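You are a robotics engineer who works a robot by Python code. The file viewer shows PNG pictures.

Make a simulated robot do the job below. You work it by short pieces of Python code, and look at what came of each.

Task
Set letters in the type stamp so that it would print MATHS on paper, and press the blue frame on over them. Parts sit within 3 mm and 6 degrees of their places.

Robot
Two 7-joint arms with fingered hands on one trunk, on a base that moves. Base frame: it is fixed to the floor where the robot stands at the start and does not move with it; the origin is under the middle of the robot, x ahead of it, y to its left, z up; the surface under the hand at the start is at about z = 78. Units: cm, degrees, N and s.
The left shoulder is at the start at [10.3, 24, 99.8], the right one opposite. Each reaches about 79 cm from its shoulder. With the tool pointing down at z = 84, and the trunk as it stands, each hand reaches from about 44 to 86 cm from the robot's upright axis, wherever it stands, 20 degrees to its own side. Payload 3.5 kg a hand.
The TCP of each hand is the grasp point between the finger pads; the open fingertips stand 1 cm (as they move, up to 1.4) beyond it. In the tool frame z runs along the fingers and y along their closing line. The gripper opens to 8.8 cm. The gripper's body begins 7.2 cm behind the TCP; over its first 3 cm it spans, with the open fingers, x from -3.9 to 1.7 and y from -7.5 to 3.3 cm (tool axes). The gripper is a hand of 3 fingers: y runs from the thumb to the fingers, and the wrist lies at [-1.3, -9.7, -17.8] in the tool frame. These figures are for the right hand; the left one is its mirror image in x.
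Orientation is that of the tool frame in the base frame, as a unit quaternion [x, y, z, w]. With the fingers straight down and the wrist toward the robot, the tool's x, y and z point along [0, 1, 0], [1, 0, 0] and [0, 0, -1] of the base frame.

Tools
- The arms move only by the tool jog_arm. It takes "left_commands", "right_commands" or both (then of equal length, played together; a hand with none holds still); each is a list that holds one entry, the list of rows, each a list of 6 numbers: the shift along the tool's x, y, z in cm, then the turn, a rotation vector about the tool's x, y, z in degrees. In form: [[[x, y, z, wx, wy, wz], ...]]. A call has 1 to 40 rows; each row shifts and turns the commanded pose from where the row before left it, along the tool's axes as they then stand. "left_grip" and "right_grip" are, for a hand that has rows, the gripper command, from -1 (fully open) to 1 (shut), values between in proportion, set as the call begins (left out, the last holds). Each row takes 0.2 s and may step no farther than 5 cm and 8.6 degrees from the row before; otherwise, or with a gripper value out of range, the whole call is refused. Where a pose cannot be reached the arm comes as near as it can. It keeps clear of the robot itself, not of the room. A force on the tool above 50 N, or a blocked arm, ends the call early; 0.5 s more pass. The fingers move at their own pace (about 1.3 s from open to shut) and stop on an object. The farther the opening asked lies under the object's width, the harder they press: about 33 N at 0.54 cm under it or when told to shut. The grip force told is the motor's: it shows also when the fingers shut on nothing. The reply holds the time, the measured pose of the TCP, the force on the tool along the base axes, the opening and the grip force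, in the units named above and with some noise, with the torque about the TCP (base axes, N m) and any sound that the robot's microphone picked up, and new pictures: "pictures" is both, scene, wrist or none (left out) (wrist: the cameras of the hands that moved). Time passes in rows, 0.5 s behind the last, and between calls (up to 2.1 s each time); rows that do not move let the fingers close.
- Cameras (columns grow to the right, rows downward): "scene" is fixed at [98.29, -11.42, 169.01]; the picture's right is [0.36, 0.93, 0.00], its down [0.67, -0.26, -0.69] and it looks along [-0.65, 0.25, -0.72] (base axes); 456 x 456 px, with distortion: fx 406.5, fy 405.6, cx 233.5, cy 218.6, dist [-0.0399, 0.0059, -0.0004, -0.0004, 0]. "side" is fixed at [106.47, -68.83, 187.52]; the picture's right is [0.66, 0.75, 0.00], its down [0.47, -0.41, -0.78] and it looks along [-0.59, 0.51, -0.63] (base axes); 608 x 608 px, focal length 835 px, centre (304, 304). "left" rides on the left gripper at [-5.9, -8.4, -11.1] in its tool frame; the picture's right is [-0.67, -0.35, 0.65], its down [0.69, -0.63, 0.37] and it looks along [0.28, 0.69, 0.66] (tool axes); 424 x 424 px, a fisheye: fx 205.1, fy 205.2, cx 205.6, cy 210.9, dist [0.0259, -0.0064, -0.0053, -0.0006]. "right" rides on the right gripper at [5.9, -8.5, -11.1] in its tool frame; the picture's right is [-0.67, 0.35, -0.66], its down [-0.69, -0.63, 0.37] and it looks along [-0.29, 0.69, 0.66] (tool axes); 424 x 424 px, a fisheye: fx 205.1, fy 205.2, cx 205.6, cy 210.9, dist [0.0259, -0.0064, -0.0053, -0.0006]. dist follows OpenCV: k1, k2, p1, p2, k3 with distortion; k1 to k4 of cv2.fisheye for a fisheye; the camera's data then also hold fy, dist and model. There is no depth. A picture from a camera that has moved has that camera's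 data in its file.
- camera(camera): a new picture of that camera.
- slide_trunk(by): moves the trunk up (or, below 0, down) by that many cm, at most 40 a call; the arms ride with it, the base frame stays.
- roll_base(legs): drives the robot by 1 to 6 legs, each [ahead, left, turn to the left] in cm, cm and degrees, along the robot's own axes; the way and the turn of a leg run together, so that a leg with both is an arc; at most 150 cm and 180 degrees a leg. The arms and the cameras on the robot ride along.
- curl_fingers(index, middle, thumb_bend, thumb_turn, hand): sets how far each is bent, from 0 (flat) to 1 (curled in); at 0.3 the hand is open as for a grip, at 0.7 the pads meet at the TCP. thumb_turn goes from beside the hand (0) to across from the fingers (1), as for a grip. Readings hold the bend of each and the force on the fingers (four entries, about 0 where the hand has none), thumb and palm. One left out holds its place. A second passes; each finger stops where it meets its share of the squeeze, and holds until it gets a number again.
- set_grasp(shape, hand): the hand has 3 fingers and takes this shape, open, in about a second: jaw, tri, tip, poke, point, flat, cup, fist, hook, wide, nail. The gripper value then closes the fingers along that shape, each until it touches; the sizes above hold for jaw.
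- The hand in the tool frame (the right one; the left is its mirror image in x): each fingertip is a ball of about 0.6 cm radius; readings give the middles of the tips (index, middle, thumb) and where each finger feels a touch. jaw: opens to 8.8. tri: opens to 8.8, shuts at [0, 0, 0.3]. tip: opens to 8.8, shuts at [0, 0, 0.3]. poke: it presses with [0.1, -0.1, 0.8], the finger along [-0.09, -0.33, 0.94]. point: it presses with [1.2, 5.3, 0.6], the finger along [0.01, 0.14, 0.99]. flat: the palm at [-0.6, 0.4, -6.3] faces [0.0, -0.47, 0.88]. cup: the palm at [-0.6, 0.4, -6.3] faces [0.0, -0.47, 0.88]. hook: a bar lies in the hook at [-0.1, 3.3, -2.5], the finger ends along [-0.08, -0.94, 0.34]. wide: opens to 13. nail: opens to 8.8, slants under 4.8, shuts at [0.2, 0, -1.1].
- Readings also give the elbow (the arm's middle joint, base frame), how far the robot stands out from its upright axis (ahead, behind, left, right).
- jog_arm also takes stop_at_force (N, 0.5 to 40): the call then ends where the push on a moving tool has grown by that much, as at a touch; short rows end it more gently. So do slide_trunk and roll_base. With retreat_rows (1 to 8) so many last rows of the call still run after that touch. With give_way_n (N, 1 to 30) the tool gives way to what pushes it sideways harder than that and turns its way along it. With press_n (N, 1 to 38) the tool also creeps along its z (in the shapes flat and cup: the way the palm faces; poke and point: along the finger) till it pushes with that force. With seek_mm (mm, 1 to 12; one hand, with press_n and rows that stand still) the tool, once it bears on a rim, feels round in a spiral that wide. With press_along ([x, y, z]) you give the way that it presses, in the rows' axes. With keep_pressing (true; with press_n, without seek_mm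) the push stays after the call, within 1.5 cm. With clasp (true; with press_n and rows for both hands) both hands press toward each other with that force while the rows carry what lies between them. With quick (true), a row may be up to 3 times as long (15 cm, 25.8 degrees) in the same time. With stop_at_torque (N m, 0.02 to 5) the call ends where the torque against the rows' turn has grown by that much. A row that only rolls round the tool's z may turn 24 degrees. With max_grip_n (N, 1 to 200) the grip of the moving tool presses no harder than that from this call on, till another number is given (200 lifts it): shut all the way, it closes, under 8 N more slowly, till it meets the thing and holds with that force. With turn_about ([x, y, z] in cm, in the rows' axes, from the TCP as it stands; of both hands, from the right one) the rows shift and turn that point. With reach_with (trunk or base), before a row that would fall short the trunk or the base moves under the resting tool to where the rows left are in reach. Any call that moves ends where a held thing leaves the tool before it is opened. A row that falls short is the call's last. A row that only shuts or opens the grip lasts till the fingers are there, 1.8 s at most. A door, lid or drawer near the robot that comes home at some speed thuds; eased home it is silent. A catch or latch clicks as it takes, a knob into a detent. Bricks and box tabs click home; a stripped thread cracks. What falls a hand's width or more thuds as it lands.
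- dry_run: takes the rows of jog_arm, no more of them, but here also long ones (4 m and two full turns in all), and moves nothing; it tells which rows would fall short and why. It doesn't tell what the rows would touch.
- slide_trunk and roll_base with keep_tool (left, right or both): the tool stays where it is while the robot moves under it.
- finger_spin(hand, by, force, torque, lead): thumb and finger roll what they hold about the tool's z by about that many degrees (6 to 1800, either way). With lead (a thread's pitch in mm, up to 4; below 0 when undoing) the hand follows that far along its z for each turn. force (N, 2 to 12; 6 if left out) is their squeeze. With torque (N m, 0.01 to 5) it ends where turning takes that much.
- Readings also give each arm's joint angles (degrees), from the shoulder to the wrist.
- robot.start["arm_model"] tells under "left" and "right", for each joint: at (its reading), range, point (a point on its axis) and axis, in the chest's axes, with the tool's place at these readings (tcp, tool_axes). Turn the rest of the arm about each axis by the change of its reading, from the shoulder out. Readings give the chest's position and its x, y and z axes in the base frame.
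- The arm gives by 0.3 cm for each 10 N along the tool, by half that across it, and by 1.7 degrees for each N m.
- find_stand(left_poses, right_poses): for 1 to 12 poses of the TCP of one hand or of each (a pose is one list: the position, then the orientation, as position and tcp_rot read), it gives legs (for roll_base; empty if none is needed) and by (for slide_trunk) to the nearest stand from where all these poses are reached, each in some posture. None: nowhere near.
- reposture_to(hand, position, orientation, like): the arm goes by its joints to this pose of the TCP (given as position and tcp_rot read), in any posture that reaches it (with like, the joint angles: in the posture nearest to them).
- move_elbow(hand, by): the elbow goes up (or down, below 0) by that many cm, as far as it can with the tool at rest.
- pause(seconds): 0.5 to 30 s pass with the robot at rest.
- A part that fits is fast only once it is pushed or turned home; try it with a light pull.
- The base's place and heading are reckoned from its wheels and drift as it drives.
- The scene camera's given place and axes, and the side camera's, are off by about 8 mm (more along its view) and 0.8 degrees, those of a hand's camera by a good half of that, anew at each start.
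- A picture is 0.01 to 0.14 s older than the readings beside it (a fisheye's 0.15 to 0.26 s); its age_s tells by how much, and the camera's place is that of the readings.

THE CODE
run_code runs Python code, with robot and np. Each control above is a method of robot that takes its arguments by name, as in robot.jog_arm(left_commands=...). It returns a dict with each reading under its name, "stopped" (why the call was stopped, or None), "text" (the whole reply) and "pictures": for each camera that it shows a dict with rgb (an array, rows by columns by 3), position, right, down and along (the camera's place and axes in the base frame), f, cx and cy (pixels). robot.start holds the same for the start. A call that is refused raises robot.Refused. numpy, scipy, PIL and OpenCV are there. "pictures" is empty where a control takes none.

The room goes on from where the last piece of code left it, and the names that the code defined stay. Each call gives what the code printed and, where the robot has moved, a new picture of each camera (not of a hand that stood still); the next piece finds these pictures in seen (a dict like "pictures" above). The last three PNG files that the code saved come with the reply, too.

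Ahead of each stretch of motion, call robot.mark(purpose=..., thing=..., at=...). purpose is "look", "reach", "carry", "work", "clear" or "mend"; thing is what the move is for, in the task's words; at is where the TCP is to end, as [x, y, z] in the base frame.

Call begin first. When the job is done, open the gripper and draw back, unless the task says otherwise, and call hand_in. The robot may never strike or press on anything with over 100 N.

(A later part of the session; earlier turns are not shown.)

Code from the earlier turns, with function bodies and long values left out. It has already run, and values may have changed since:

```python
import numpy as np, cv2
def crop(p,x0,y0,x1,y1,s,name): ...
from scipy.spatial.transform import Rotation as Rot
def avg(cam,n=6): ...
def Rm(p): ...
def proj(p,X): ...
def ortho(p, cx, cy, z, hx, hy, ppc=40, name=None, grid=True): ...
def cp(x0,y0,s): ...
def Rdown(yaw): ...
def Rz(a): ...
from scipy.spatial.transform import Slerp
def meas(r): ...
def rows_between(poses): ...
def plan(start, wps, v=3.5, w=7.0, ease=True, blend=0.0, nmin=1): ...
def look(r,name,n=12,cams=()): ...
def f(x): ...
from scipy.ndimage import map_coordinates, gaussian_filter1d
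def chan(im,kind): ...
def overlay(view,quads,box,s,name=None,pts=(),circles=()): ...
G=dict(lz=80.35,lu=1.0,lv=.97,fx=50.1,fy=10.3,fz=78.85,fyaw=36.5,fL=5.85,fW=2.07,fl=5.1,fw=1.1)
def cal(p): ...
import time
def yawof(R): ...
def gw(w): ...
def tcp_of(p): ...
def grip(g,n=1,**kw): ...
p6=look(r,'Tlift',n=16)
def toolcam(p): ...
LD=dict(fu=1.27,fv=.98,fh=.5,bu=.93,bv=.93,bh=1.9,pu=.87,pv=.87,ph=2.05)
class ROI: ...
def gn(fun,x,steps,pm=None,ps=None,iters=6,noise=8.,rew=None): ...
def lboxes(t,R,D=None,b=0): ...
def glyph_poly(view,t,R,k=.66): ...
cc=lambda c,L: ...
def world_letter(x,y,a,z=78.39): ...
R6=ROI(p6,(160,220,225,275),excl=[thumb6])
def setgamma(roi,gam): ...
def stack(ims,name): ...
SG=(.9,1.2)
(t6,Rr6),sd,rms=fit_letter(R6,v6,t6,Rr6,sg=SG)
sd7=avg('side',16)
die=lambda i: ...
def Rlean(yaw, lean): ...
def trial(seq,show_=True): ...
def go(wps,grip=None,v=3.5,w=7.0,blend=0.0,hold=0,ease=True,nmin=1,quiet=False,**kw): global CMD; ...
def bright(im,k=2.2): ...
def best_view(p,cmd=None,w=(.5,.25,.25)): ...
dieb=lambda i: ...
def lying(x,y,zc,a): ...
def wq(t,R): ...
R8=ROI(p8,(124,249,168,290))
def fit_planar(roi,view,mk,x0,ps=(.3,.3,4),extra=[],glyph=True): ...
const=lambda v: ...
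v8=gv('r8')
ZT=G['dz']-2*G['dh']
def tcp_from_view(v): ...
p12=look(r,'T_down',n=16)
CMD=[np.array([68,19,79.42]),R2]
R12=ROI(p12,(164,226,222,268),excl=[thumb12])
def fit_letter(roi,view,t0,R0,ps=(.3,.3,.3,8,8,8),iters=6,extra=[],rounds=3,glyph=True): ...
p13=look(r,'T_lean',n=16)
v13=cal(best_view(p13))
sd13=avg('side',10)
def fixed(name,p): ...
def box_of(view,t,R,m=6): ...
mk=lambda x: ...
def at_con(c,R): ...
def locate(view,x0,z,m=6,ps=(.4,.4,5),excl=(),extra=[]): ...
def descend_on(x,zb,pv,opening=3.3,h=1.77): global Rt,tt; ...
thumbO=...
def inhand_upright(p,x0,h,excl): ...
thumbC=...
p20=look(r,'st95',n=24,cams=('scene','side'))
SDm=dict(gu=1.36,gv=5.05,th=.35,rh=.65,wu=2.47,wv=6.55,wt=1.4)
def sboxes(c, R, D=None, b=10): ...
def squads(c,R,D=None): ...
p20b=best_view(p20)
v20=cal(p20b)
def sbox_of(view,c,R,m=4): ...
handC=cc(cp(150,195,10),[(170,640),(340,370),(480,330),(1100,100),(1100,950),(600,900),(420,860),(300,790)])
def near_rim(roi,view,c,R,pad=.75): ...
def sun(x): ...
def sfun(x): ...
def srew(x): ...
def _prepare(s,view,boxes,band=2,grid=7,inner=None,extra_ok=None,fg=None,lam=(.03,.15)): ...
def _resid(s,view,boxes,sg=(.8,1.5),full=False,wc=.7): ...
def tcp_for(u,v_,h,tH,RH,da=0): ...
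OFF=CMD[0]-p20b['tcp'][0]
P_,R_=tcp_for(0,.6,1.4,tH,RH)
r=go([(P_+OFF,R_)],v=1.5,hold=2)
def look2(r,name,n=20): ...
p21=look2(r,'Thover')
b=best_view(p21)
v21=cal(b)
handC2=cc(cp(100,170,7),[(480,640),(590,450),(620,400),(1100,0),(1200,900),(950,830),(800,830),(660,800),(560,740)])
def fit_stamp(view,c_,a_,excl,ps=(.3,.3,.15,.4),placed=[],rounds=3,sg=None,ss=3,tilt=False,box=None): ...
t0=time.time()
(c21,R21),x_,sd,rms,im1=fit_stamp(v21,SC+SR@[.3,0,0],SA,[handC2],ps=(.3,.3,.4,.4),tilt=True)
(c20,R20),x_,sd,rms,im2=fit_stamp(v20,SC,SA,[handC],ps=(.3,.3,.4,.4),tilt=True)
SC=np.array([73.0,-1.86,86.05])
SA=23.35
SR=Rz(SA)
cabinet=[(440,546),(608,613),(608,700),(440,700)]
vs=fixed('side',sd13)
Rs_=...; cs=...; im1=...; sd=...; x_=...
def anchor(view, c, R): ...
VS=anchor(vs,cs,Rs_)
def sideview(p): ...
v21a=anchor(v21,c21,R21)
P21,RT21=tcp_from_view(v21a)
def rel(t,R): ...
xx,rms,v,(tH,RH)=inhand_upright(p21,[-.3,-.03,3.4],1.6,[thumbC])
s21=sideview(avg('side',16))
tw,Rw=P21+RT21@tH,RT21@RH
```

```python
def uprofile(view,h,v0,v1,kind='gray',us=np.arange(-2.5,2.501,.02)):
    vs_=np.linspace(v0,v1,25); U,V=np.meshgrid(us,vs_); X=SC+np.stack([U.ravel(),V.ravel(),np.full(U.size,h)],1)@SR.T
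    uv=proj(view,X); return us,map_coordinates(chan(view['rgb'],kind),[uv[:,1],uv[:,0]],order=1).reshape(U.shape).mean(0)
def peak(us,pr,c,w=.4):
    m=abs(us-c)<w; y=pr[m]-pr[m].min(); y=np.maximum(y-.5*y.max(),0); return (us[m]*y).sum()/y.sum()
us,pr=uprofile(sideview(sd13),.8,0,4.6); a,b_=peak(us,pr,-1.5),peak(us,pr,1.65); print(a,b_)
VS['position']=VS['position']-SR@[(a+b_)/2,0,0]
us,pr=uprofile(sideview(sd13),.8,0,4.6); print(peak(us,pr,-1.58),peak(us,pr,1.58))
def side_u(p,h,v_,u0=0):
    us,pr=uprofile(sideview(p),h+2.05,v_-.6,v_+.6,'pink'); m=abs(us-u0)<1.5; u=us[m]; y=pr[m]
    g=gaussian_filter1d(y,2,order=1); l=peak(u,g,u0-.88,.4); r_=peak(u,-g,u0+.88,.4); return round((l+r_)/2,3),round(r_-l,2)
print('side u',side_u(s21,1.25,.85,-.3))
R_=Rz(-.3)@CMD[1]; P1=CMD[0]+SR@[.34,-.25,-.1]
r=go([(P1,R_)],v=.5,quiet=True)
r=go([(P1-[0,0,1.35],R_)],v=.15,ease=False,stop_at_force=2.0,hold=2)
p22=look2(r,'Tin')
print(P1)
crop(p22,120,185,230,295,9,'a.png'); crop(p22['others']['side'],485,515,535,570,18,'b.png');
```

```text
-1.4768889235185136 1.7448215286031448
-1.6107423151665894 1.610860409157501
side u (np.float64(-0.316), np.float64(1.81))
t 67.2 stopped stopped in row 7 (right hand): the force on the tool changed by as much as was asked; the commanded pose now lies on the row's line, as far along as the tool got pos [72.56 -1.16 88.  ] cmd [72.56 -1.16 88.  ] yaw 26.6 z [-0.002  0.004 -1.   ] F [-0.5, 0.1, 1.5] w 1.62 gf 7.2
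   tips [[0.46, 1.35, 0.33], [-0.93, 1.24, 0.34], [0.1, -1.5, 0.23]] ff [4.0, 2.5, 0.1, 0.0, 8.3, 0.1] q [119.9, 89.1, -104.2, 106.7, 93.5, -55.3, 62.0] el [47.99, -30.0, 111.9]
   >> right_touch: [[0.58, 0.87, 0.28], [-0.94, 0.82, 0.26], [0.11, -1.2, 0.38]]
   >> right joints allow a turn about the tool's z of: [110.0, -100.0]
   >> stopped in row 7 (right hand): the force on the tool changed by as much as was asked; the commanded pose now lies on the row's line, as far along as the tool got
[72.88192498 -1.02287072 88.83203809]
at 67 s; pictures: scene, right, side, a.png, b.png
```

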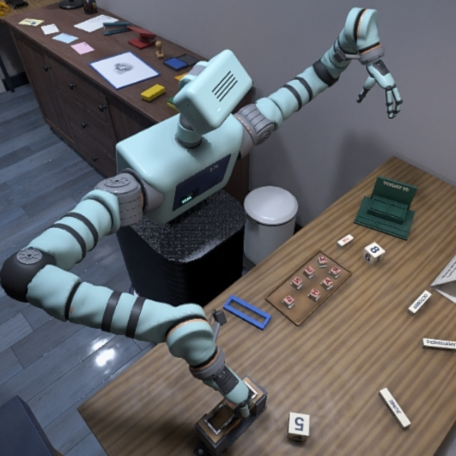

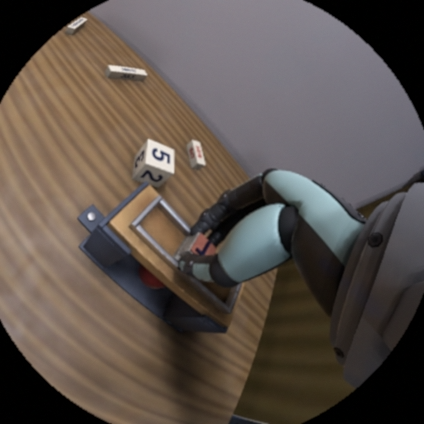

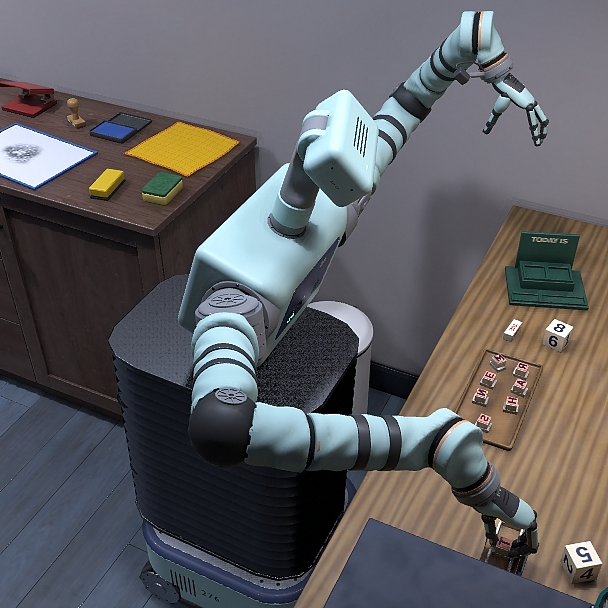

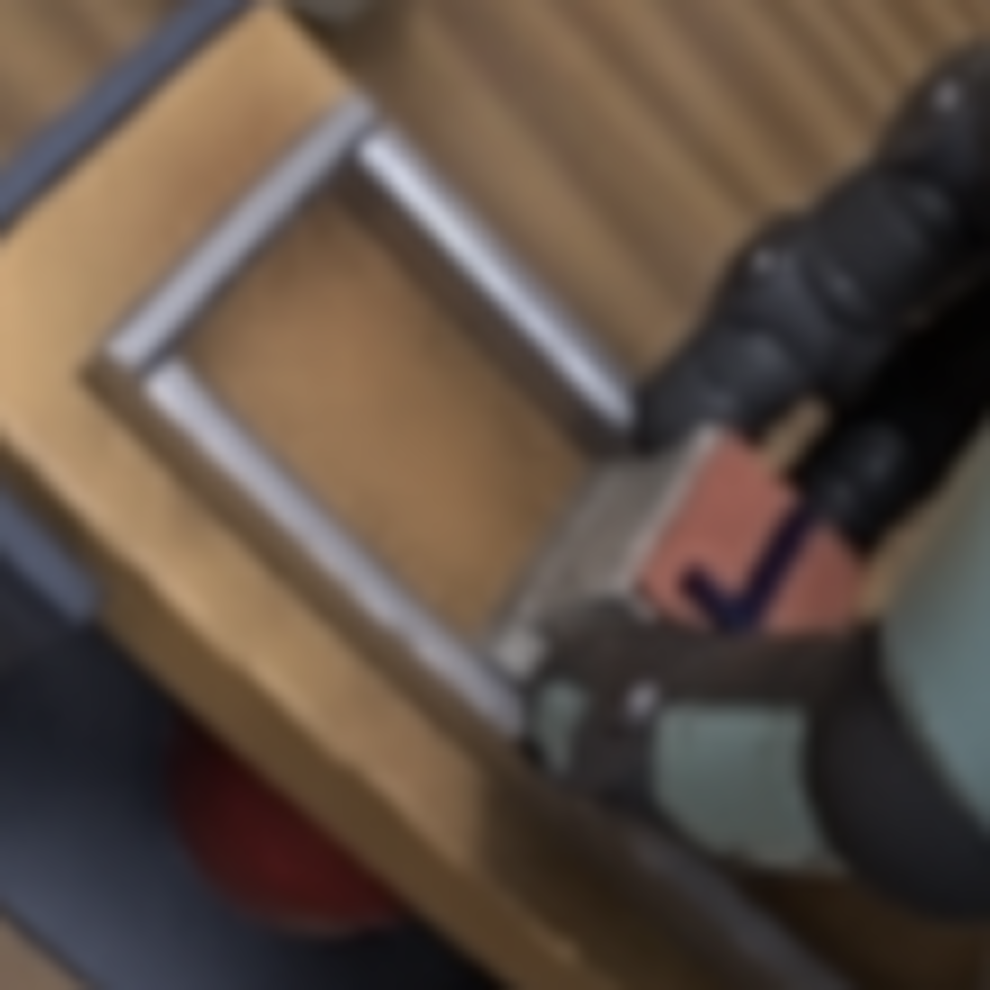

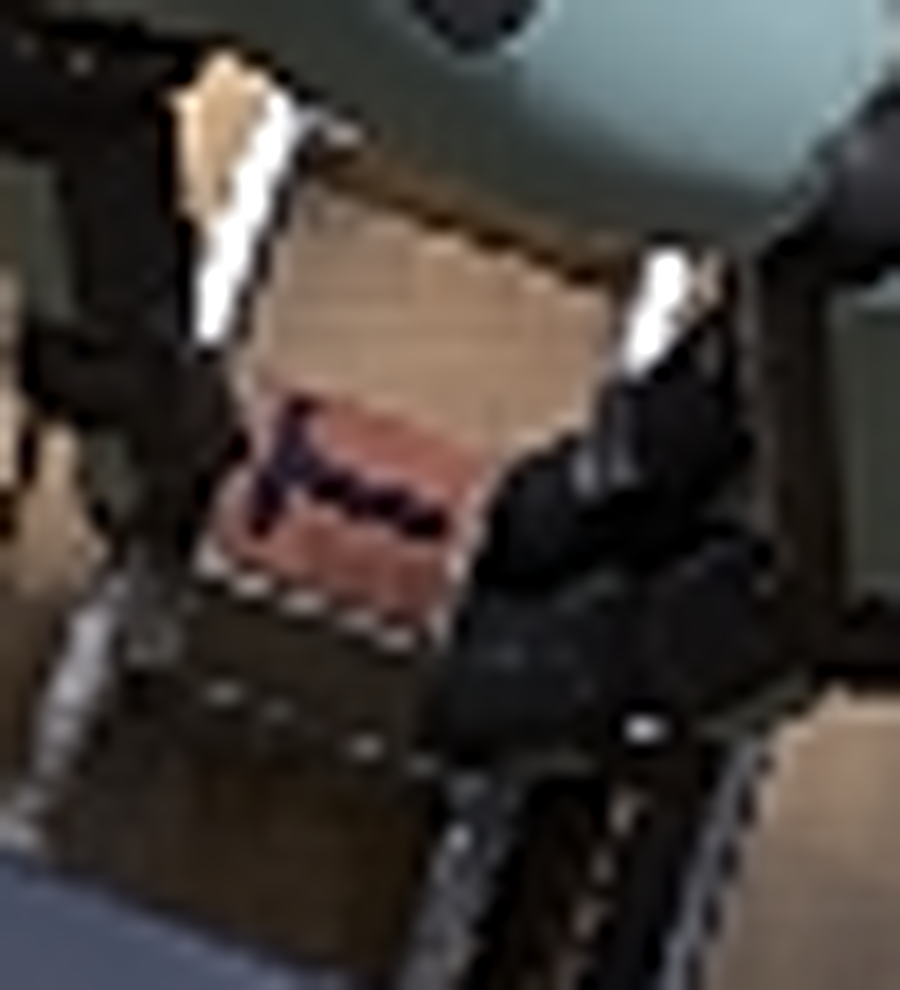

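```python
def measure_held(p,guess_in,h=1.6,placed=[],excl=None,last=None):
    b=best_view(p); v=cal(b)
    c_=SC+(last if last is not None else 0)
    (c,R),x_,sd,rms,im=fit_stamp(v,c_,SA,[excl or handC2],ps=(.25,.25,.2,.4),tilt=True,placed=placed)
    va=anchor(v,c,R); P_,RT=tcp_from_view(va)
    xx,rms2,vt_,(tH,RH)=inhand_upright(p,guess_in,h,[thumbC])
    tw,Rw=P_+RT@tH,RT@RH
    print('stamp',c.round(2),x_.round(2),round(rms,1),'| inhand',xx.round(2),round(rms2,1),'| letter',rel(tw,Rw))
    return dict(va=va,P=P_,R=RT,tH=tH,RH=RH,tw=tw,Rw=Rw,im=im,dc=c-SC,uvh=SR.T@(tw-SC))
CMD=[np.array([P1[0],P1[1],88.0]),R_]; p22['cmd']=[CMD[0].copy(),CMD[1].copy()]
m22=measure_held(p22,[-.29,-.03,3.])
s22=sideview(avg('side',16)); print(side_u(s22,m22['uvh'][2],m22['uvh'][1]))
overlay(s22,squads(SC,SR)+wq(m22['tw'],m22['Rw']),(485,515,535,570),18,'a.png')
overlay(m22['va'],squads(SC,SR)+wq(m22['tw'],m22['Rw']),(120,185,230,295),9,'b.png');
```

```text
stamp [73.01 -1.82 86.14] [0.03 0.03 0.09 0.04 0.21 0.41] 4.7 | inhand [-0.27 -0.01  3.06] 6.9 | letter (array([0.068, 0.503, 0.242]), np.float64(0.13), array([0.49, 0.02]))
(np.float64(-0.005), np.float64(1.78))
at 67 s; pictures: a.png, b.png
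```

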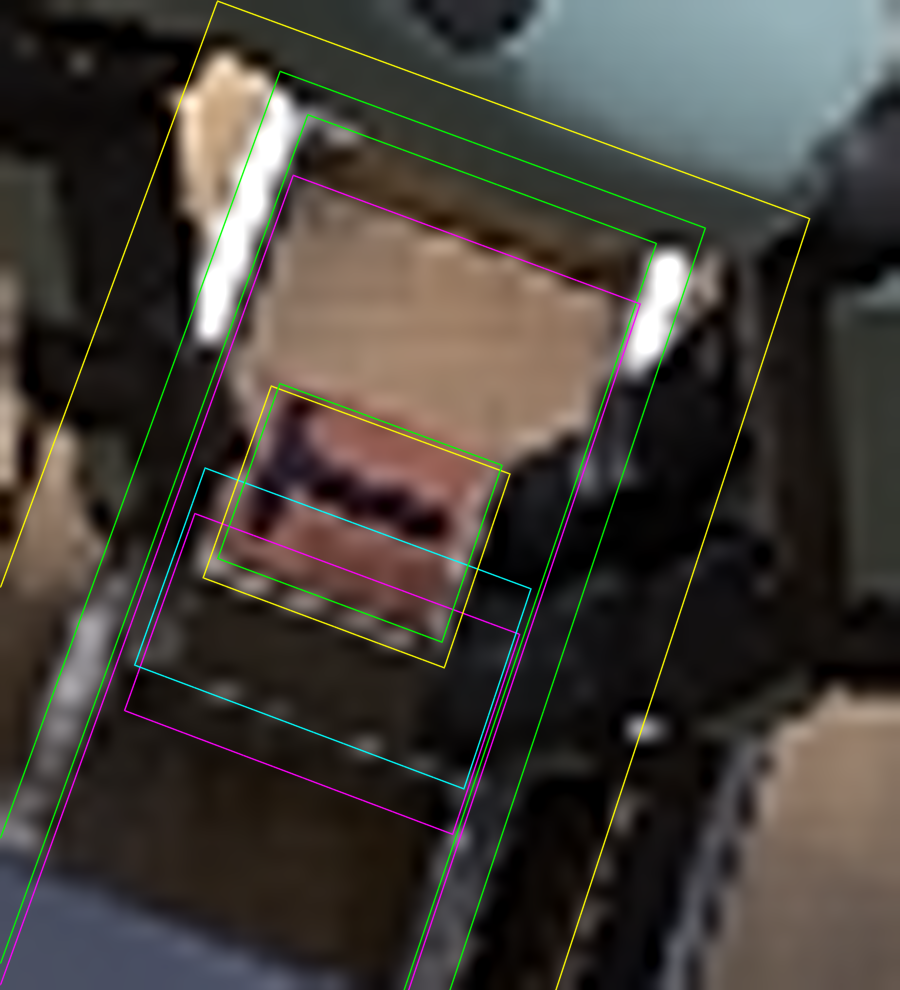

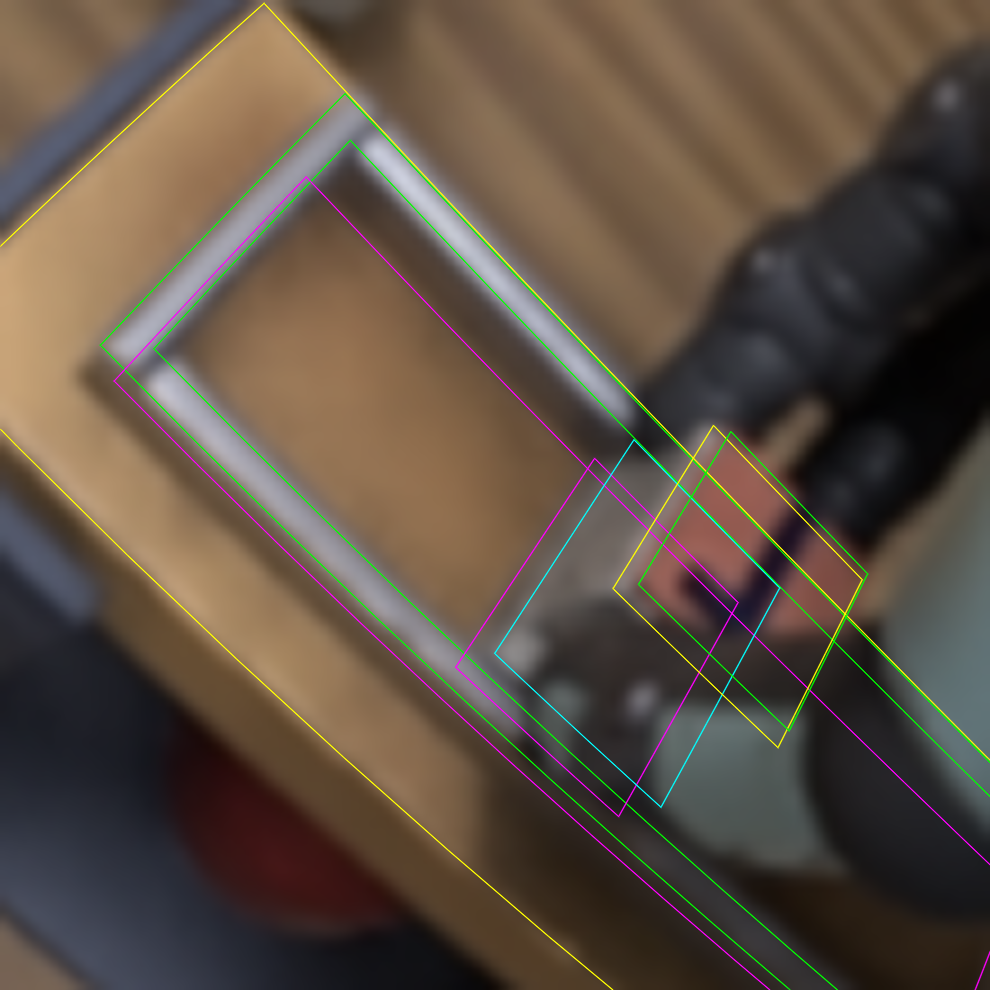

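```python
robot.mark(purpose="clear",thing="letter T",at=(CMD[0]+[0,0,3.5]).round(1).tolist())
r=grip(gw(3.0))
r=go([(CMD[0]+[0,0,4.0],CMD[1])],v=1.6,hold=1)
p23=look2(r,'Tleft')
overlay(sideview(p23['others']['side']),squads(SC,SR)+wq(SC+SR@[0,.5,0],Rdown(SA)),(485,515,535,570),18,'a.png')
b=best_view(p23); overlay(cal(b),wq(SC+SR@[0,.5,0],Rdown(SA)),(100,195,220,315),8,'b.png');
```

```text
t 68.5 stopped None pos [72.65 -1.18 87.96] cmd [72.88 -1.02 88.  ] yaw 26.6 z [-0.001  0.003 -1.   ] F [-0.5, 0.0, -0.1] w 3.12 gf 0.1
   tips [[0.51, 2.21, 0.28], [-0.98, 2.2, 0.27], [-0.02, -2.2, 0.15]] ff [0.0, 0.1, 0.1, 0.0, 0.0, 0.0] q [119.8, 89.2, -104.2, 106.8, 93.3, -55.2, 62.1] el [47.99, -30.0, 111.9]
   >> right_mean force: [-0.12, -0.07, 0.92]
   >> right joints allow a turn about the tool's z of: [110.0, -100.0]
t 69.8 stopped None pos [72.71 -1.26 91.9 ] cmd [72.88 -1.02 92.  ] yaw 26.6 z [-0.001  0.003 -1.   ] F [0.4, 0.5, -0.4] w 3.07 gf 0.0
   tips [[0.46, 2.07, 0.29], [-1.0, 2.09, 0.28], [0.01, -2.23, 0.27]] ff [0.1, 0.0, 0.1, 0.1, 0.0, 0.0] q [125.5, 90.9, -101.6, 105.8, 101.8, -62.9, 59.6] el [47.63, -30.05, 112.42]
   >> right joints allow a turn about the tool's z of: [110.0, -90.0]
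at 70 s; pictures: scene, right, side, a.png, b.png
```

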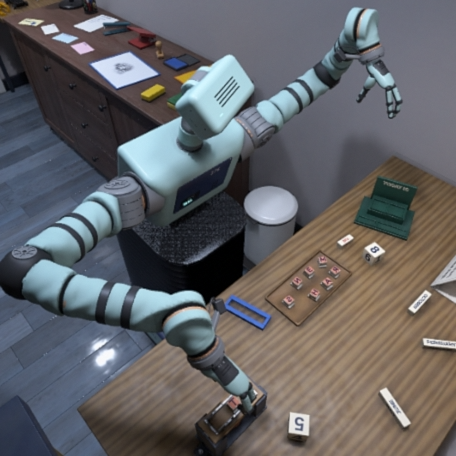

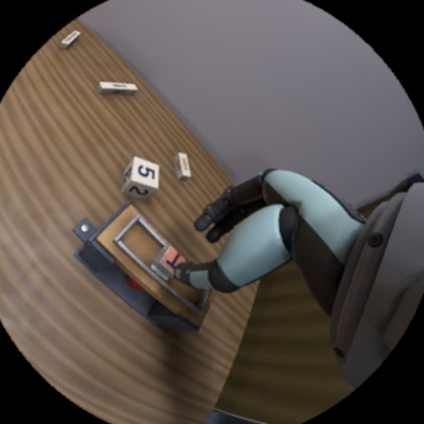

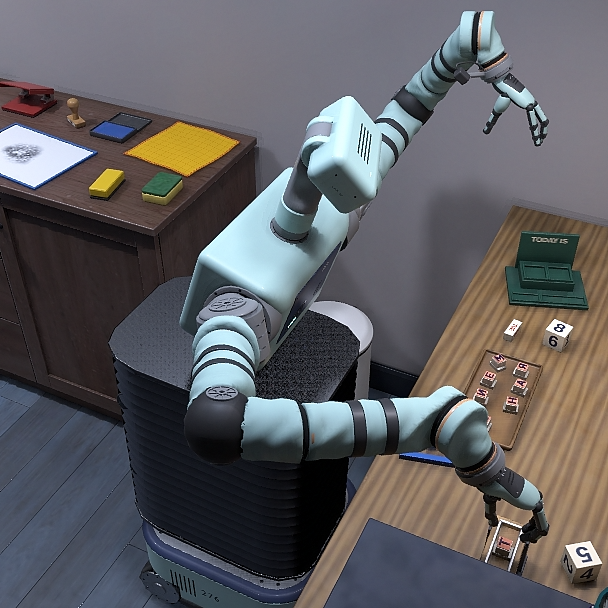

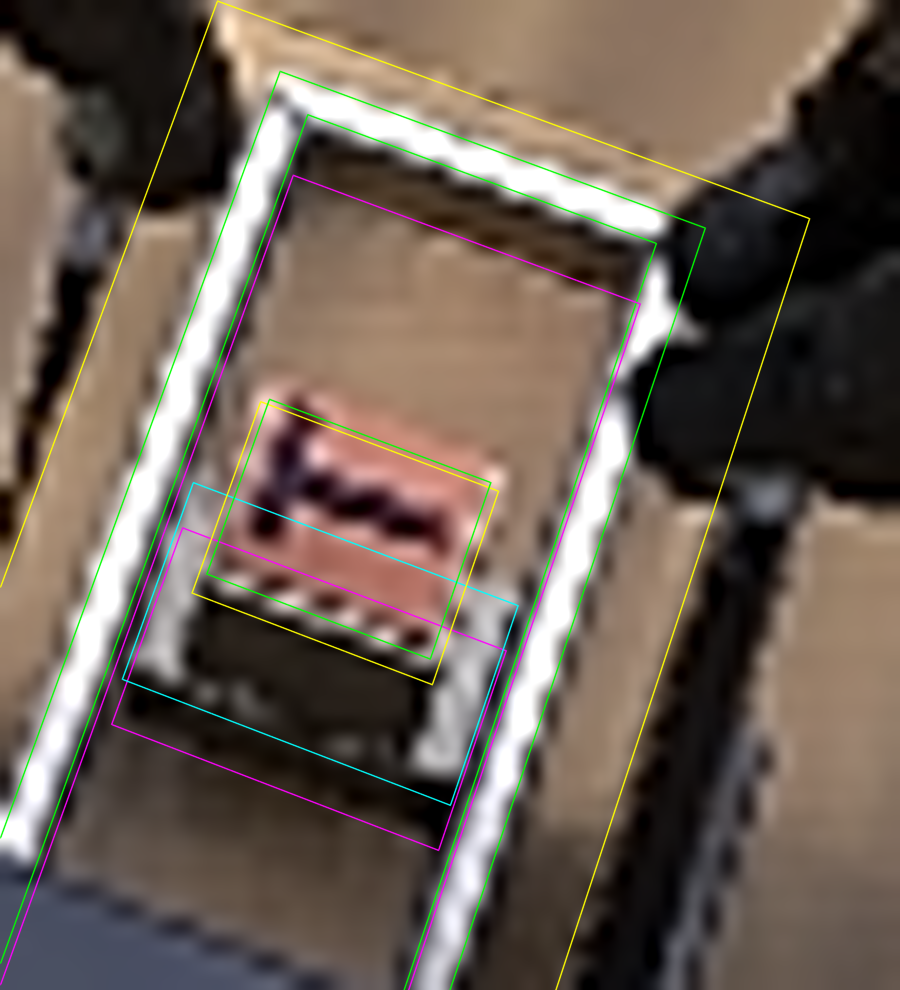

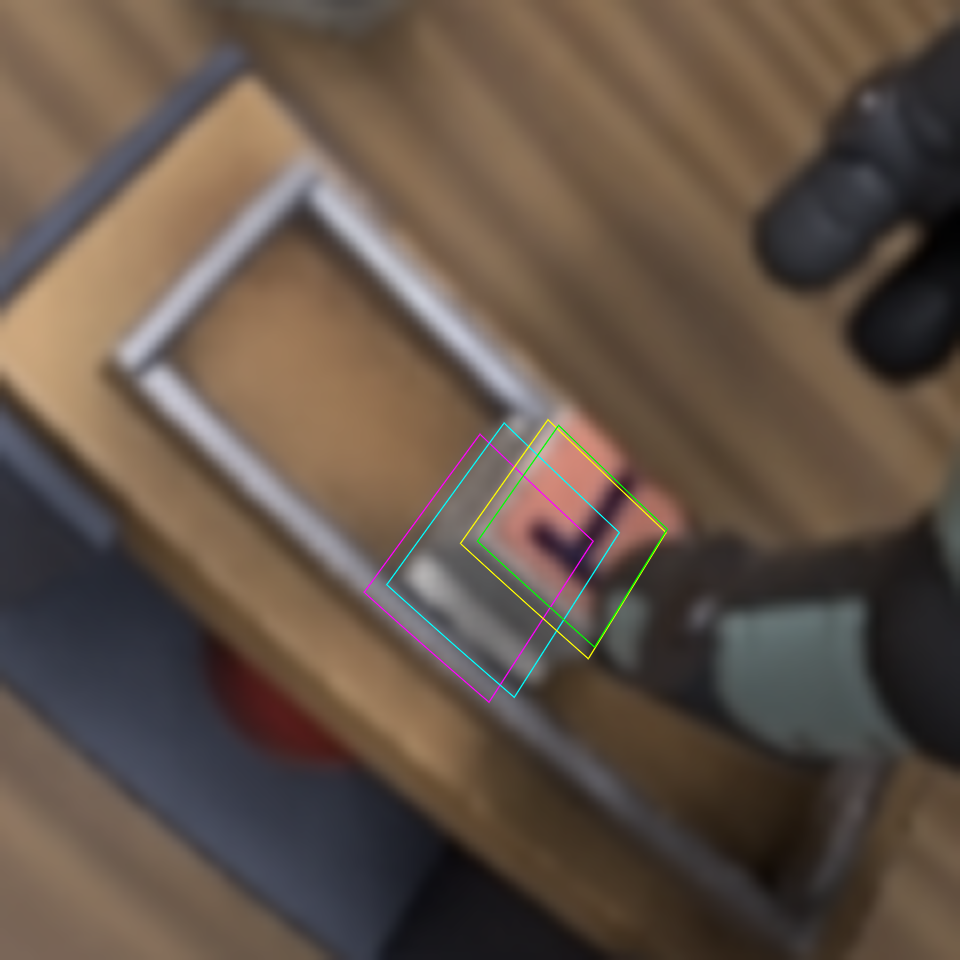

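```python
thumbO2=cc(cp(100,195,8),[(570,640),(590,570),(680,535),(880,520),(930,450),(1300,400),(1300,900),(800,800),(680,750)])
v23=cal(best_view(p23))
(c,R),x_,sd,rms,im=fit_stamp(v23,SC+[.1,0,.1],SA,[thumbO2,cc(cp(100,195,8),[(370,590),(480,420),(570,390),(720,520),(540,710)])],ps=(.25,.25,.2,.4),tilt=True); print(c.round(2),x_.round(2),rms)
va=anchor(v23,c,R); s23=sideview(avg('side',16))
def locate_in_stamp(view,x0,h,excl=(),others=[],ps=(.2,.3,3),sg=None,m=5):
    mk=lambda x:(SC+SR@[x[0],x[1],h],Rdown(SA+x[2]))
    extra=sboxes(SC,SR)
    for i,(u,v_,da) in enumerate(others): extra+=lboxes(SC+SR@[u,v_,h],Rdown(SA+da),b=20+3*i)
    roi=ROI(view,box_of(view,*mk(x0),m),excl=excl); setgamma(roi,2.2)
    x=np.array(x0,float); bx=lambda x:lboxes(*mk(x))+extra; sg=sg or SG
    for k in range(3):
        roi.prepare(view,bx(x),inner=[glyph_poly(view,*mk(x),.7)]+[glyph_poly(view,SC+SR@[u,v_,h],Rdown(SA+da),.7) for u,v_,da in others],lam=(.03,.05))
        x,sd=gn(lambda x:roi.resid(view,bx(x),sg),x,[.025,.025,1.],x0,ps,6,rew=lambda x:roi.reweight(view,bx(x),sg))
    return x,roi.reweight(view,bx(x),sg),overlay(view,wq(*mk(x))+squads(SC,SR),roi.box,max(1,int(450/roi.h)))
ims=[]
for h in [0,.15,.3]:
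    a,rms,im=locate_in_stamp(va,[0,.5,0],h,[thumbO2]); b_,rms2,im2=locate_in_stamp(s23,[0,.65,0],h,[cabinet],sg=(.5,1.)); print(h,a.round(2),round(rms,1),b_.round(2),round(rms2,1),side_u(s23,h,b_[1]))
    if h==.15: ims=[im,im2]
stack(ims,'a.png')
```

```text
[73.11 -1.8  85.95] [ 0.03  0.05 -0.2   0.13  0.15  0.01] 4.535987191612694
0 [0.18 0.39 1.65] 4.4 [0.   0.65 0.  ] 26.5 (np.float64(-0.057), np.float64(1.86))
0.15 [0.1  0.45 1.5 ] 4.3 [0.   0.65 0.  ] 27.3 (np.float64(-0.062), np.float64(1.87))
0.3 [0.01 0.49 0.97] 4.4 [-0.01  0.48  0.67] 25.0 (np.float64(-0.058), np.float64(1.88))
at 70 s; pictures: a.png
```

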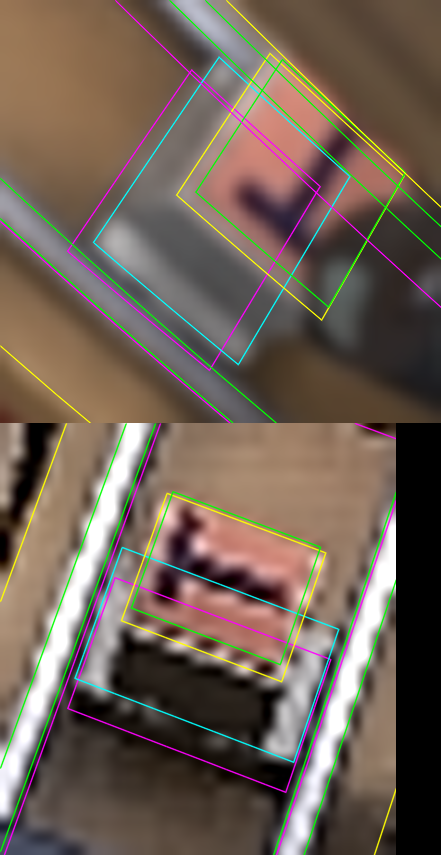

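```python
def LDh(d): D=dict(LD); D['fh']+=d; D['bh']+=d; D['ph']+=d; return D
R13=ROI(p13,(140,236,182,285)); setgamma(R13,2.2)
t13,Rr13=lying(68.69,17.96,ZT+1,105.8)
t12b,Rr12b=np.array([-.13,-1.05,.45]),Rlean(-40.7,8).T@lying(0,0,0,-40.9)[1]
t8,Rr8=lying(74.53,7.47,ZT+1,-40.9)
for nm,roi,view,t_,R_,gl in [('p12',R12,toolcam(p12),t12b,Rr12b,False),('p13',R13,v13,t13,Rr13,True),('p8',R8,v8,t8,Rr8,False),('p6',R6,toolcam(p6),t6,Rr6,True)]:
    x=np.zeros(7)
    def bx(x):
        R=Rot.from_rotvec(np.radians(x[3:6])).as_matrix()@R_; return lboxes(t_+x[:3]+R[:,2]*x[6],R,LDh(x[6]))
    for k in range(3):
        roi.prepare(view,bx(x),inner=[glyph_poly(view,t_+x[:3],R_,.7)] if gl else None,band=3)
        x,sd=gn(lambda x:roi.resid(view,bx(x),SG),x,[.025]*3+[1]*3+[.03],np.zeros(7),[.1]*3+[2]*3+[.3],6,rew=lambda x:roi.reweight(view,bx(x),SG))
    print(nm,x.round(2),sd[6].round(3),round(roi.reweight(view,bx(x),SG),1))
crop(sd7,528,545,560,578,28,'a.png')
```

```text
p12 [-0.   -0.03 -0.06 -1.92 -1.92 -2.3   0.12] 0.014 3.3
p13 [-0.03  0.05 -0.01  0.65  0.84 -0.49  0.13] 0.027 3.4
p8 [ 0.08 -0.05 -0.01 -0.08 -0.49  0.15  0.16] 0.039 1.5
p6 [ 0.05  0.15  0.01  0.52  0.59 -0.04 -0.01] 0.023 5.1
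at 70 s; pictures: a.png
```

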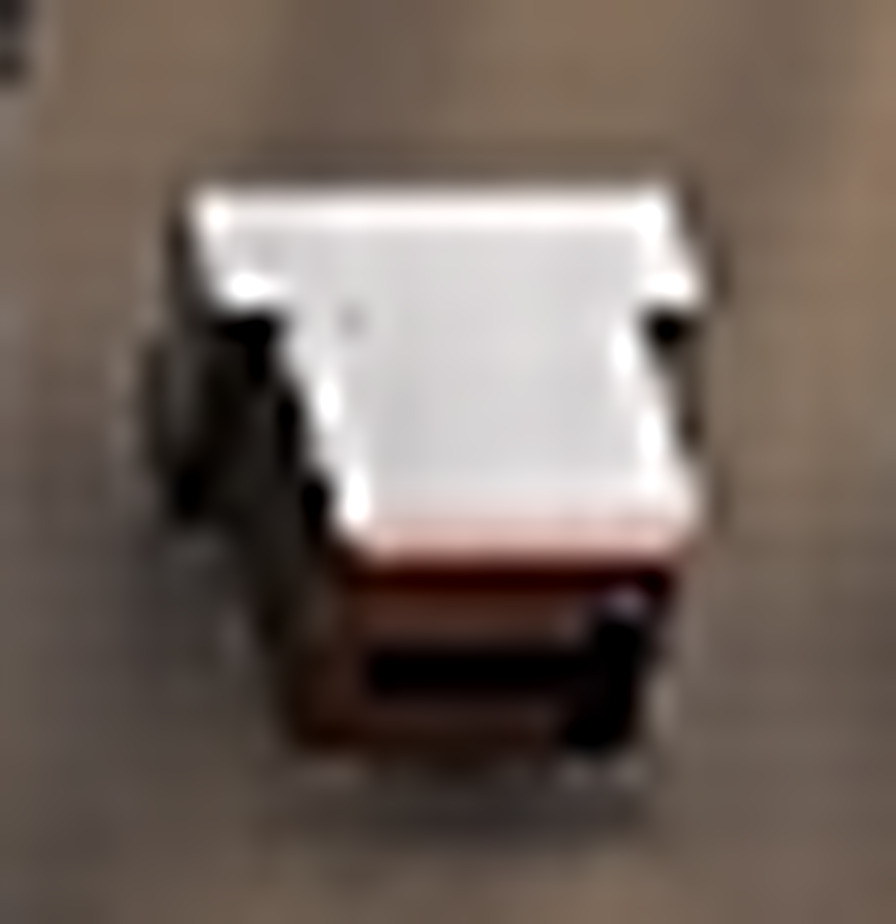

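```python
LD.update(fh=.75,bh=2.07,ph=2.25); HF=.12; ZTR=78.53; HG=1.93
def over(o,zz=85.0):
    return np.array([G[o+'x'],G[o+'y'],zz])+Rdown(G[o+'a'])@[.2,0,0],Rdown(G[o+'a'])
def reach_letter(o,via):
    P_,R_=over(o)
    robot.mark(purpose="reach",thing="letter "+o,at=[round(P_[0],1),round(P_[1],1),round(ZTR+HG,1)])
    Rm_=Slerp([0,1],Rot.from_matrix([CMD[1],R_]))(.85).as_matrix()
    wps=[(P_+via,Rm_),(P_,R_)]
    d=robot.dry_run(right_commands=[rows_between(plan(CMD,wps,3.5,7,blend=1))])['text']; print(d[:200])
    if 'every row' not in d: return None
    r=go(wps,grip=gw(3.3),blend=1,hold=2)
    p=look2(r,'over'+o,16); return p
p24=reach_letter('H',np.array([2.,-3,4]))
thumbO3=cc(cp(150,195,10),[(200,790),(240,720),(330,690),(420,670),(600,670),(650,600),(700,400),(1400,400),(1400,1100),(200,1100)])
v24=cal(best_view(p24))
xH,rms,im=locate(v24,[G['Hx'],G['Hy'],G['Ha']],ZTR,excl=[thumbO3]); print(xH,rms)
overlay(v24,sum([wq(*world_letter(*(xH if o=='H' else [G[o+'x'],G[o+'y'],G[o+'a']]),ZTR)) for o in 'HASNERM'],[]),(40,170,240,350),5,'a.png')
ortho(v24,xH[0],xH[1],ZTR+2.27,2,2,200,'b.png',grid=False);
```

```text
every row is in reach
right fingertips at the last pose, as now bent (base frame): [[53.3, 30.0, 84.8], [54.2, 28.7, 84.8], [50.1, 27.1, 84.8]]
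t 73.1 stopped None pos [51.86 28.37 84.94] cmd [52.02 28.36 85.  ] yaw 34.5 z [ 0.  0. -1.] F [0.0, 0.4, -0.3] w 3.3 gf 0.1
   tips [[0.49, 2.23, 0.29], [-1.04, 2.29, 0.34], [0.12, -2.31, 0.22]] ff [0.0, 0.0, 0.0, 0.0, 0.0, 0.0] q [130.4, 38.4, -100.8, 108.5, 88.8, -74.4, 117.4] el [51.88, -3.69, 114.36]
   >> right_mean force: [-0.24, -0.32, -0.24]
   >> right joints allow a turn about the tool's z of: [70.0, -140.0]
[52.14232482 28.21946126 33.26731277] 1.0532136954112954
at 73 s; pictures: scene, right, side, a.png, b.png
```

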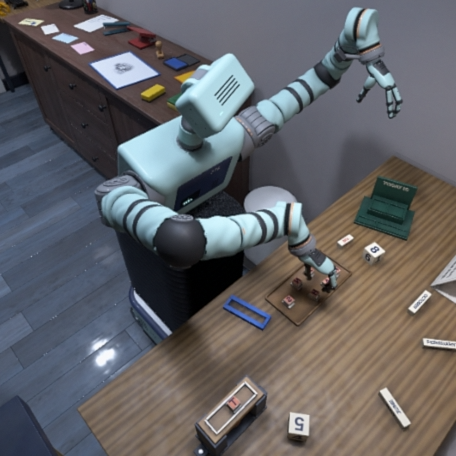

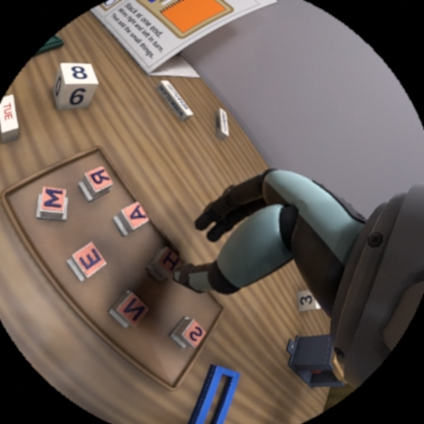

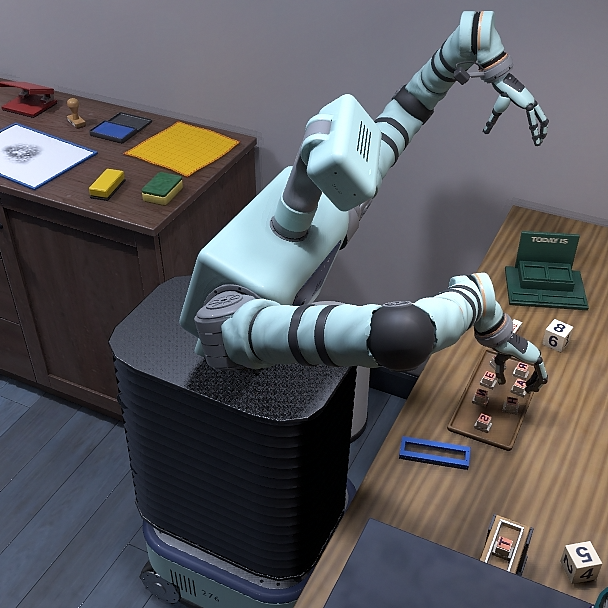

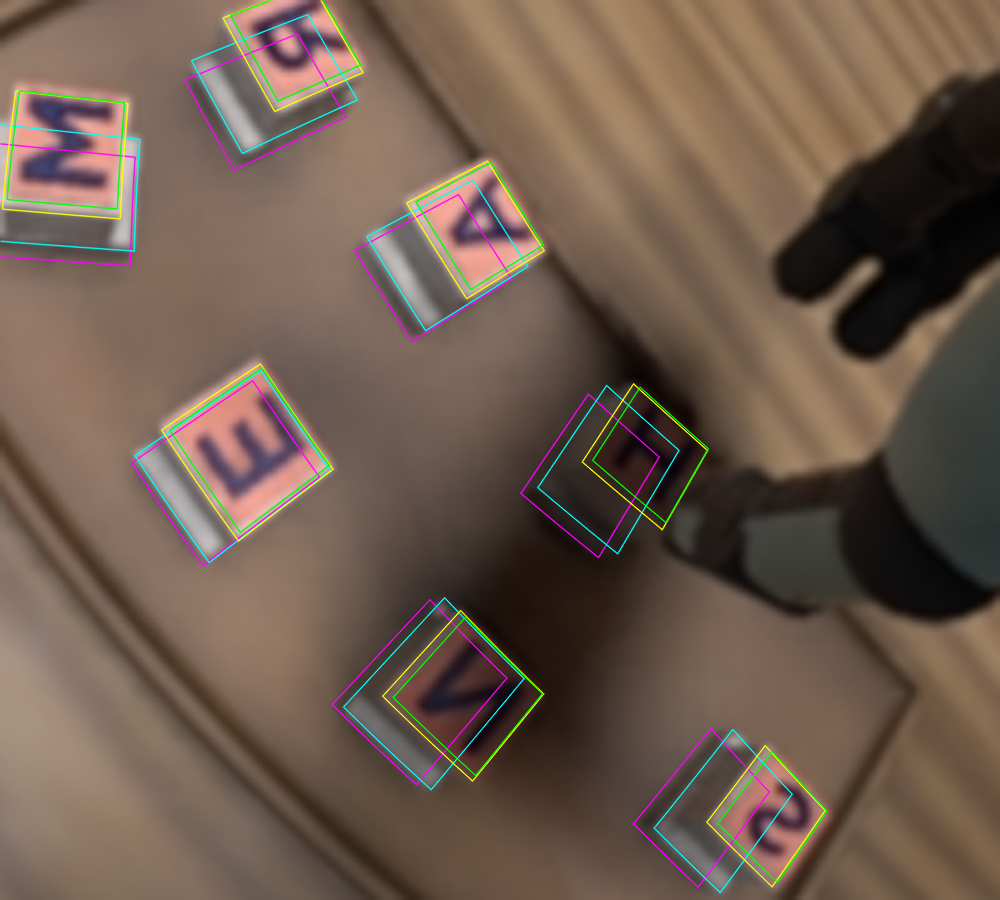

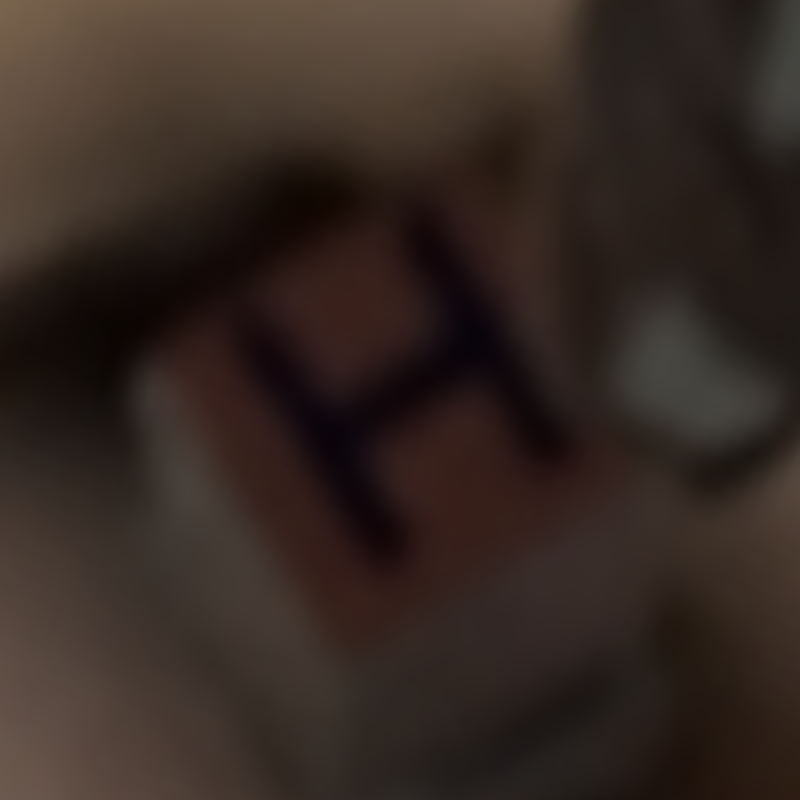

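```python
def descend_on(x,zb,pv,h=HG):
    R_=Rdown(x[2]); tgt=np.array([x[0],x[1],zb+h])+R_@[.2,.05,0]; off=CMD[0]-pv['tcp'][0]
    mid=tgt+off+[0,0,2.0]
    r=go([(mid,R_),(tgt+off,R_)],v=1.0,stop_at_force=4,hold=2)
    p=look(r,'at',n=20); p['cmd']=[CMD[0].copy(),CMD[1].copy()]
    return p
def check_at(p,h=HG):
    xx,rms,v,(t_,R_)=inhand_upright(p,[-.2,-.05,0],h,[thumbO]); print('in hand',xx.round(2),round(rms,1),'z read/cam',meas(p['reading'])[0][2],tcp_of(p)[0][2].round(2))
    k=min(4,110/np.percentile(p['rgb'][230:270,170:215],75)); v['rgb']=bright(v['rgb'],max(k,1))
    overlay(v,wq(t_,R_),(150,195,250,295),9,'a.png'); return xx
p25=descend_on([xH[0],xH[1],34],ZTR,v24); xx=check_at(p25)
```

```text
t 75.5 stopped None pos [51.94 28.43 80.64] cmd [52.13 28.35 80.48] yaw 33.9 z [-0.003 -0.001 -1.   ] F [-0.3, 0.3, 0.5] w 3.3 gf 0.1
   tips [[0.49, 2.23, 0.29], [-1.04, 2.29, 0.34], [0.12, -2.31, 0.22]] ff [0.0, 0.0, 0.1, 0.0, 0.1, 0.0] q [125.7, 35.8, -102.8, 107.9, 82.1, -73.7, 121.4] el [52.39, -2.47, 111.81]
   >> right_mean force: [-0.16, 0.55, -0.34]
   >> right joints allow a turn about the tool's z of: [60.0, -50.0]
in hand [-0.17 -0.1   2.44] 1.8 z read/cam 80.64 80.53
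at 76 s; pictures: scene, right, side, a.png
```

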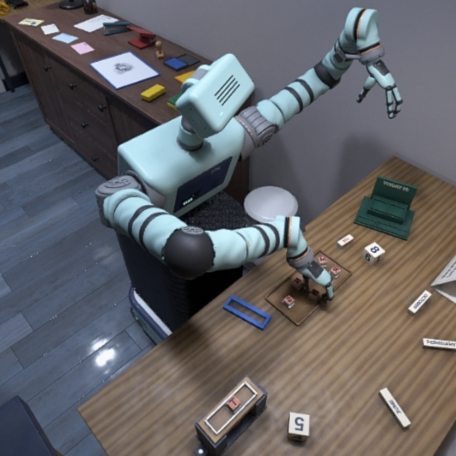

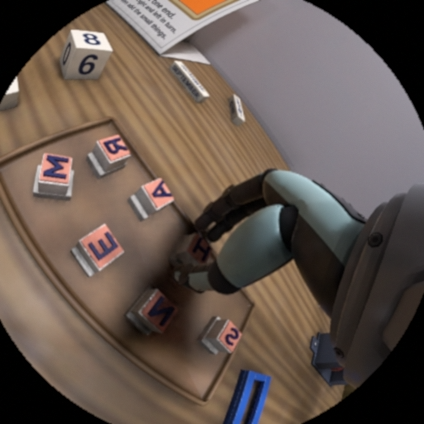

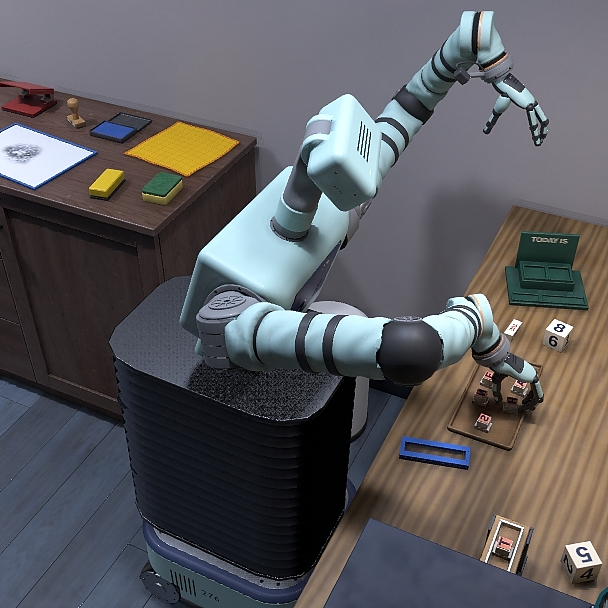

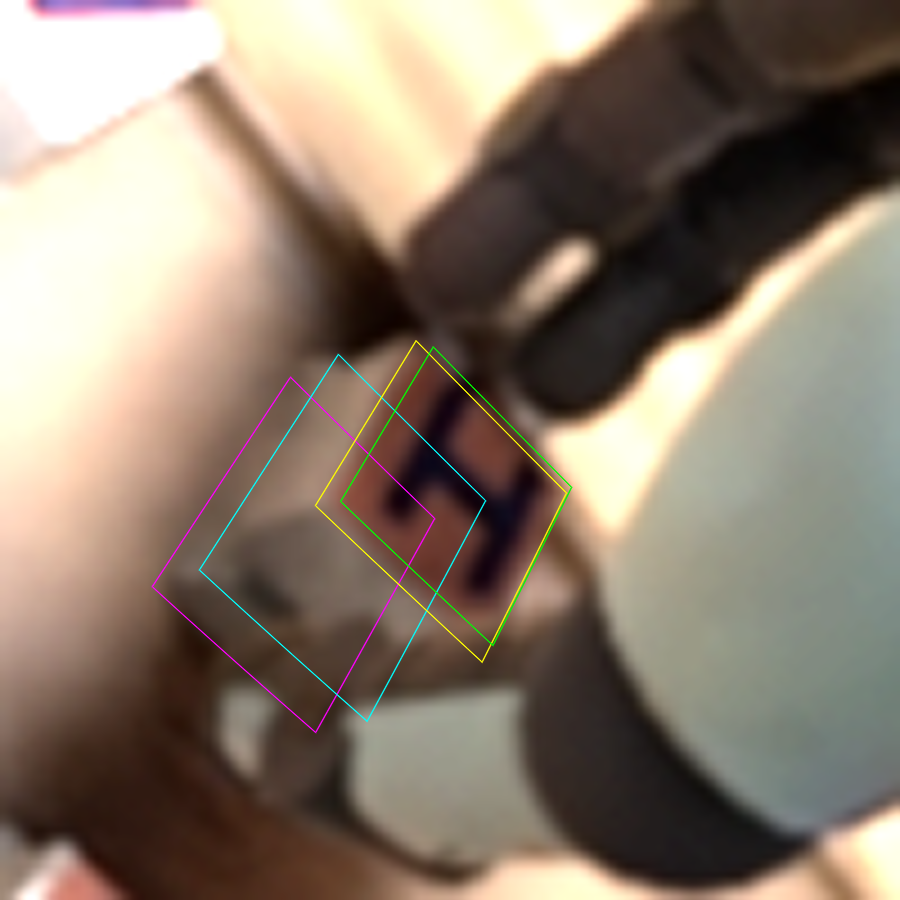

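```python
def hand_height(p,letters):
    b=best_view(p); v=cal(b); A=[];Bq=[]
    for o in letters:
        x0=[G[o+'x'],G[o+'y'],G[o+'a']]; xx,rms,im=locate(v,x0,ZTR,excl=[thumbO3]); A.append(xx); Bq.append(x0)
    A=np.array(A);Bq=np.array(Bq); a=A[:,0]+1j*A[:,1]; b_=Bq[:,0]+1j*Bq[:,1]; am,bm=a.mean(),b_.mean()
    k=np.sum((b_-bm)*np.conj(a-am))/np.sum(abs(a-am)**2); hc=v['position'][2]-ZTR-1.6
    print(dict(zip(letters,A.round(2).tolist())),'scale',abs(k).round(4),'resid',np.abs(bm+k*(a-am)-b_).round(2))
    return b['tcp'][0][2]-ZTR+hc*(abs(k)-1),b['tcp'][0][2]-ZTR
print(hand_height(p24,'EMRAS')); print(hand_height(p25,'EMRAS'))
```

```text
{'E': [45.31, 30.25, 19.93], 'M': [43.5, 35.3, -14.3], 'R': [47.76, 36.8, 20.38], 'A': [50.31, 32.97, 17.46], 'S': [51.66, 21.12, 20.17]} scale 0.995 resid [0.02 0.02 0.02 0.04 0.02]
(np.float64(6.373351454728524), np.float64(6.453757125875825))
{'E': [45.32, 30.29, 19.14], 'M': [43.52, 35.32, -13.88], 'R': [47.76, 36.8, 20.13], 'A': [50.31, 32.99, 17.38], 'S': [51.65, 21.17, 19.93]} scale 0.9981 resid [0.03 0.02 0.03 0.03 0.02]
(np.float64(1.976548261525774), np.float64(1.9994343945295157))
at 76 s; pictures: none, as the robot has not moved
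```

```python
def close_on(h):
    r=grip(1,n=3,max_grip_n=7)
    p=look(r,'g',n=24); p['cmd']=[CMD[0].copy(),CMD[1].copy()]
    xx,rms,v,(t_,R_)=inhand_upright(p,[-.22,-.05,2],h,[thumbC]); print('in hand',xx.round(2),round(rms,1))
    k=min(4,110/np.percentile(p['rgb'][230:270,170:215],75)); v['rgb']=bright(v['rgb'],max(k,1))
    overlay(v,wq(t_,R_),(150,195,250,295),9,'a.png'); return p,xx,t_,R_
hH=1.97
p26,xx,tH,RH=close_on(hH)
```

```text
t 77.1 stopped None pos [51.95 28.42 80.66] cmd [52.13 28.35 80.48] yaw 33.9 z [-0.003 -0.001 -1.   ] F [0.1, 0.1, 0.1] w 1.58 gf 7.1
   tips [[0.54, 1.19, 0.42], [-0.86, 1.29, 0.35], [0.14, -1.33, 0.2]] ff [3.5, 2.9, 0.0, 0.1, 6.5, 0.0] q [125.7, 35.8, -102.8, 107.9, 82.1, -73.8, 121.4] el [52.39, -2.47, 111.81]
   >> right_mean force: [0.04, -0.14, 0.29]
   >> right_touch: [[0.63, 0.94, 0.33], [-0.91, 0.78, 0.37], [0.03, -0.94, 0.25]]
   >> right joints allow a turn about the tool's z of: [60.0, -50.0]
in hand [-0.15 -0.04  5.04] 1.8
at 77 s; pictures: scene, right, side, a.png
```

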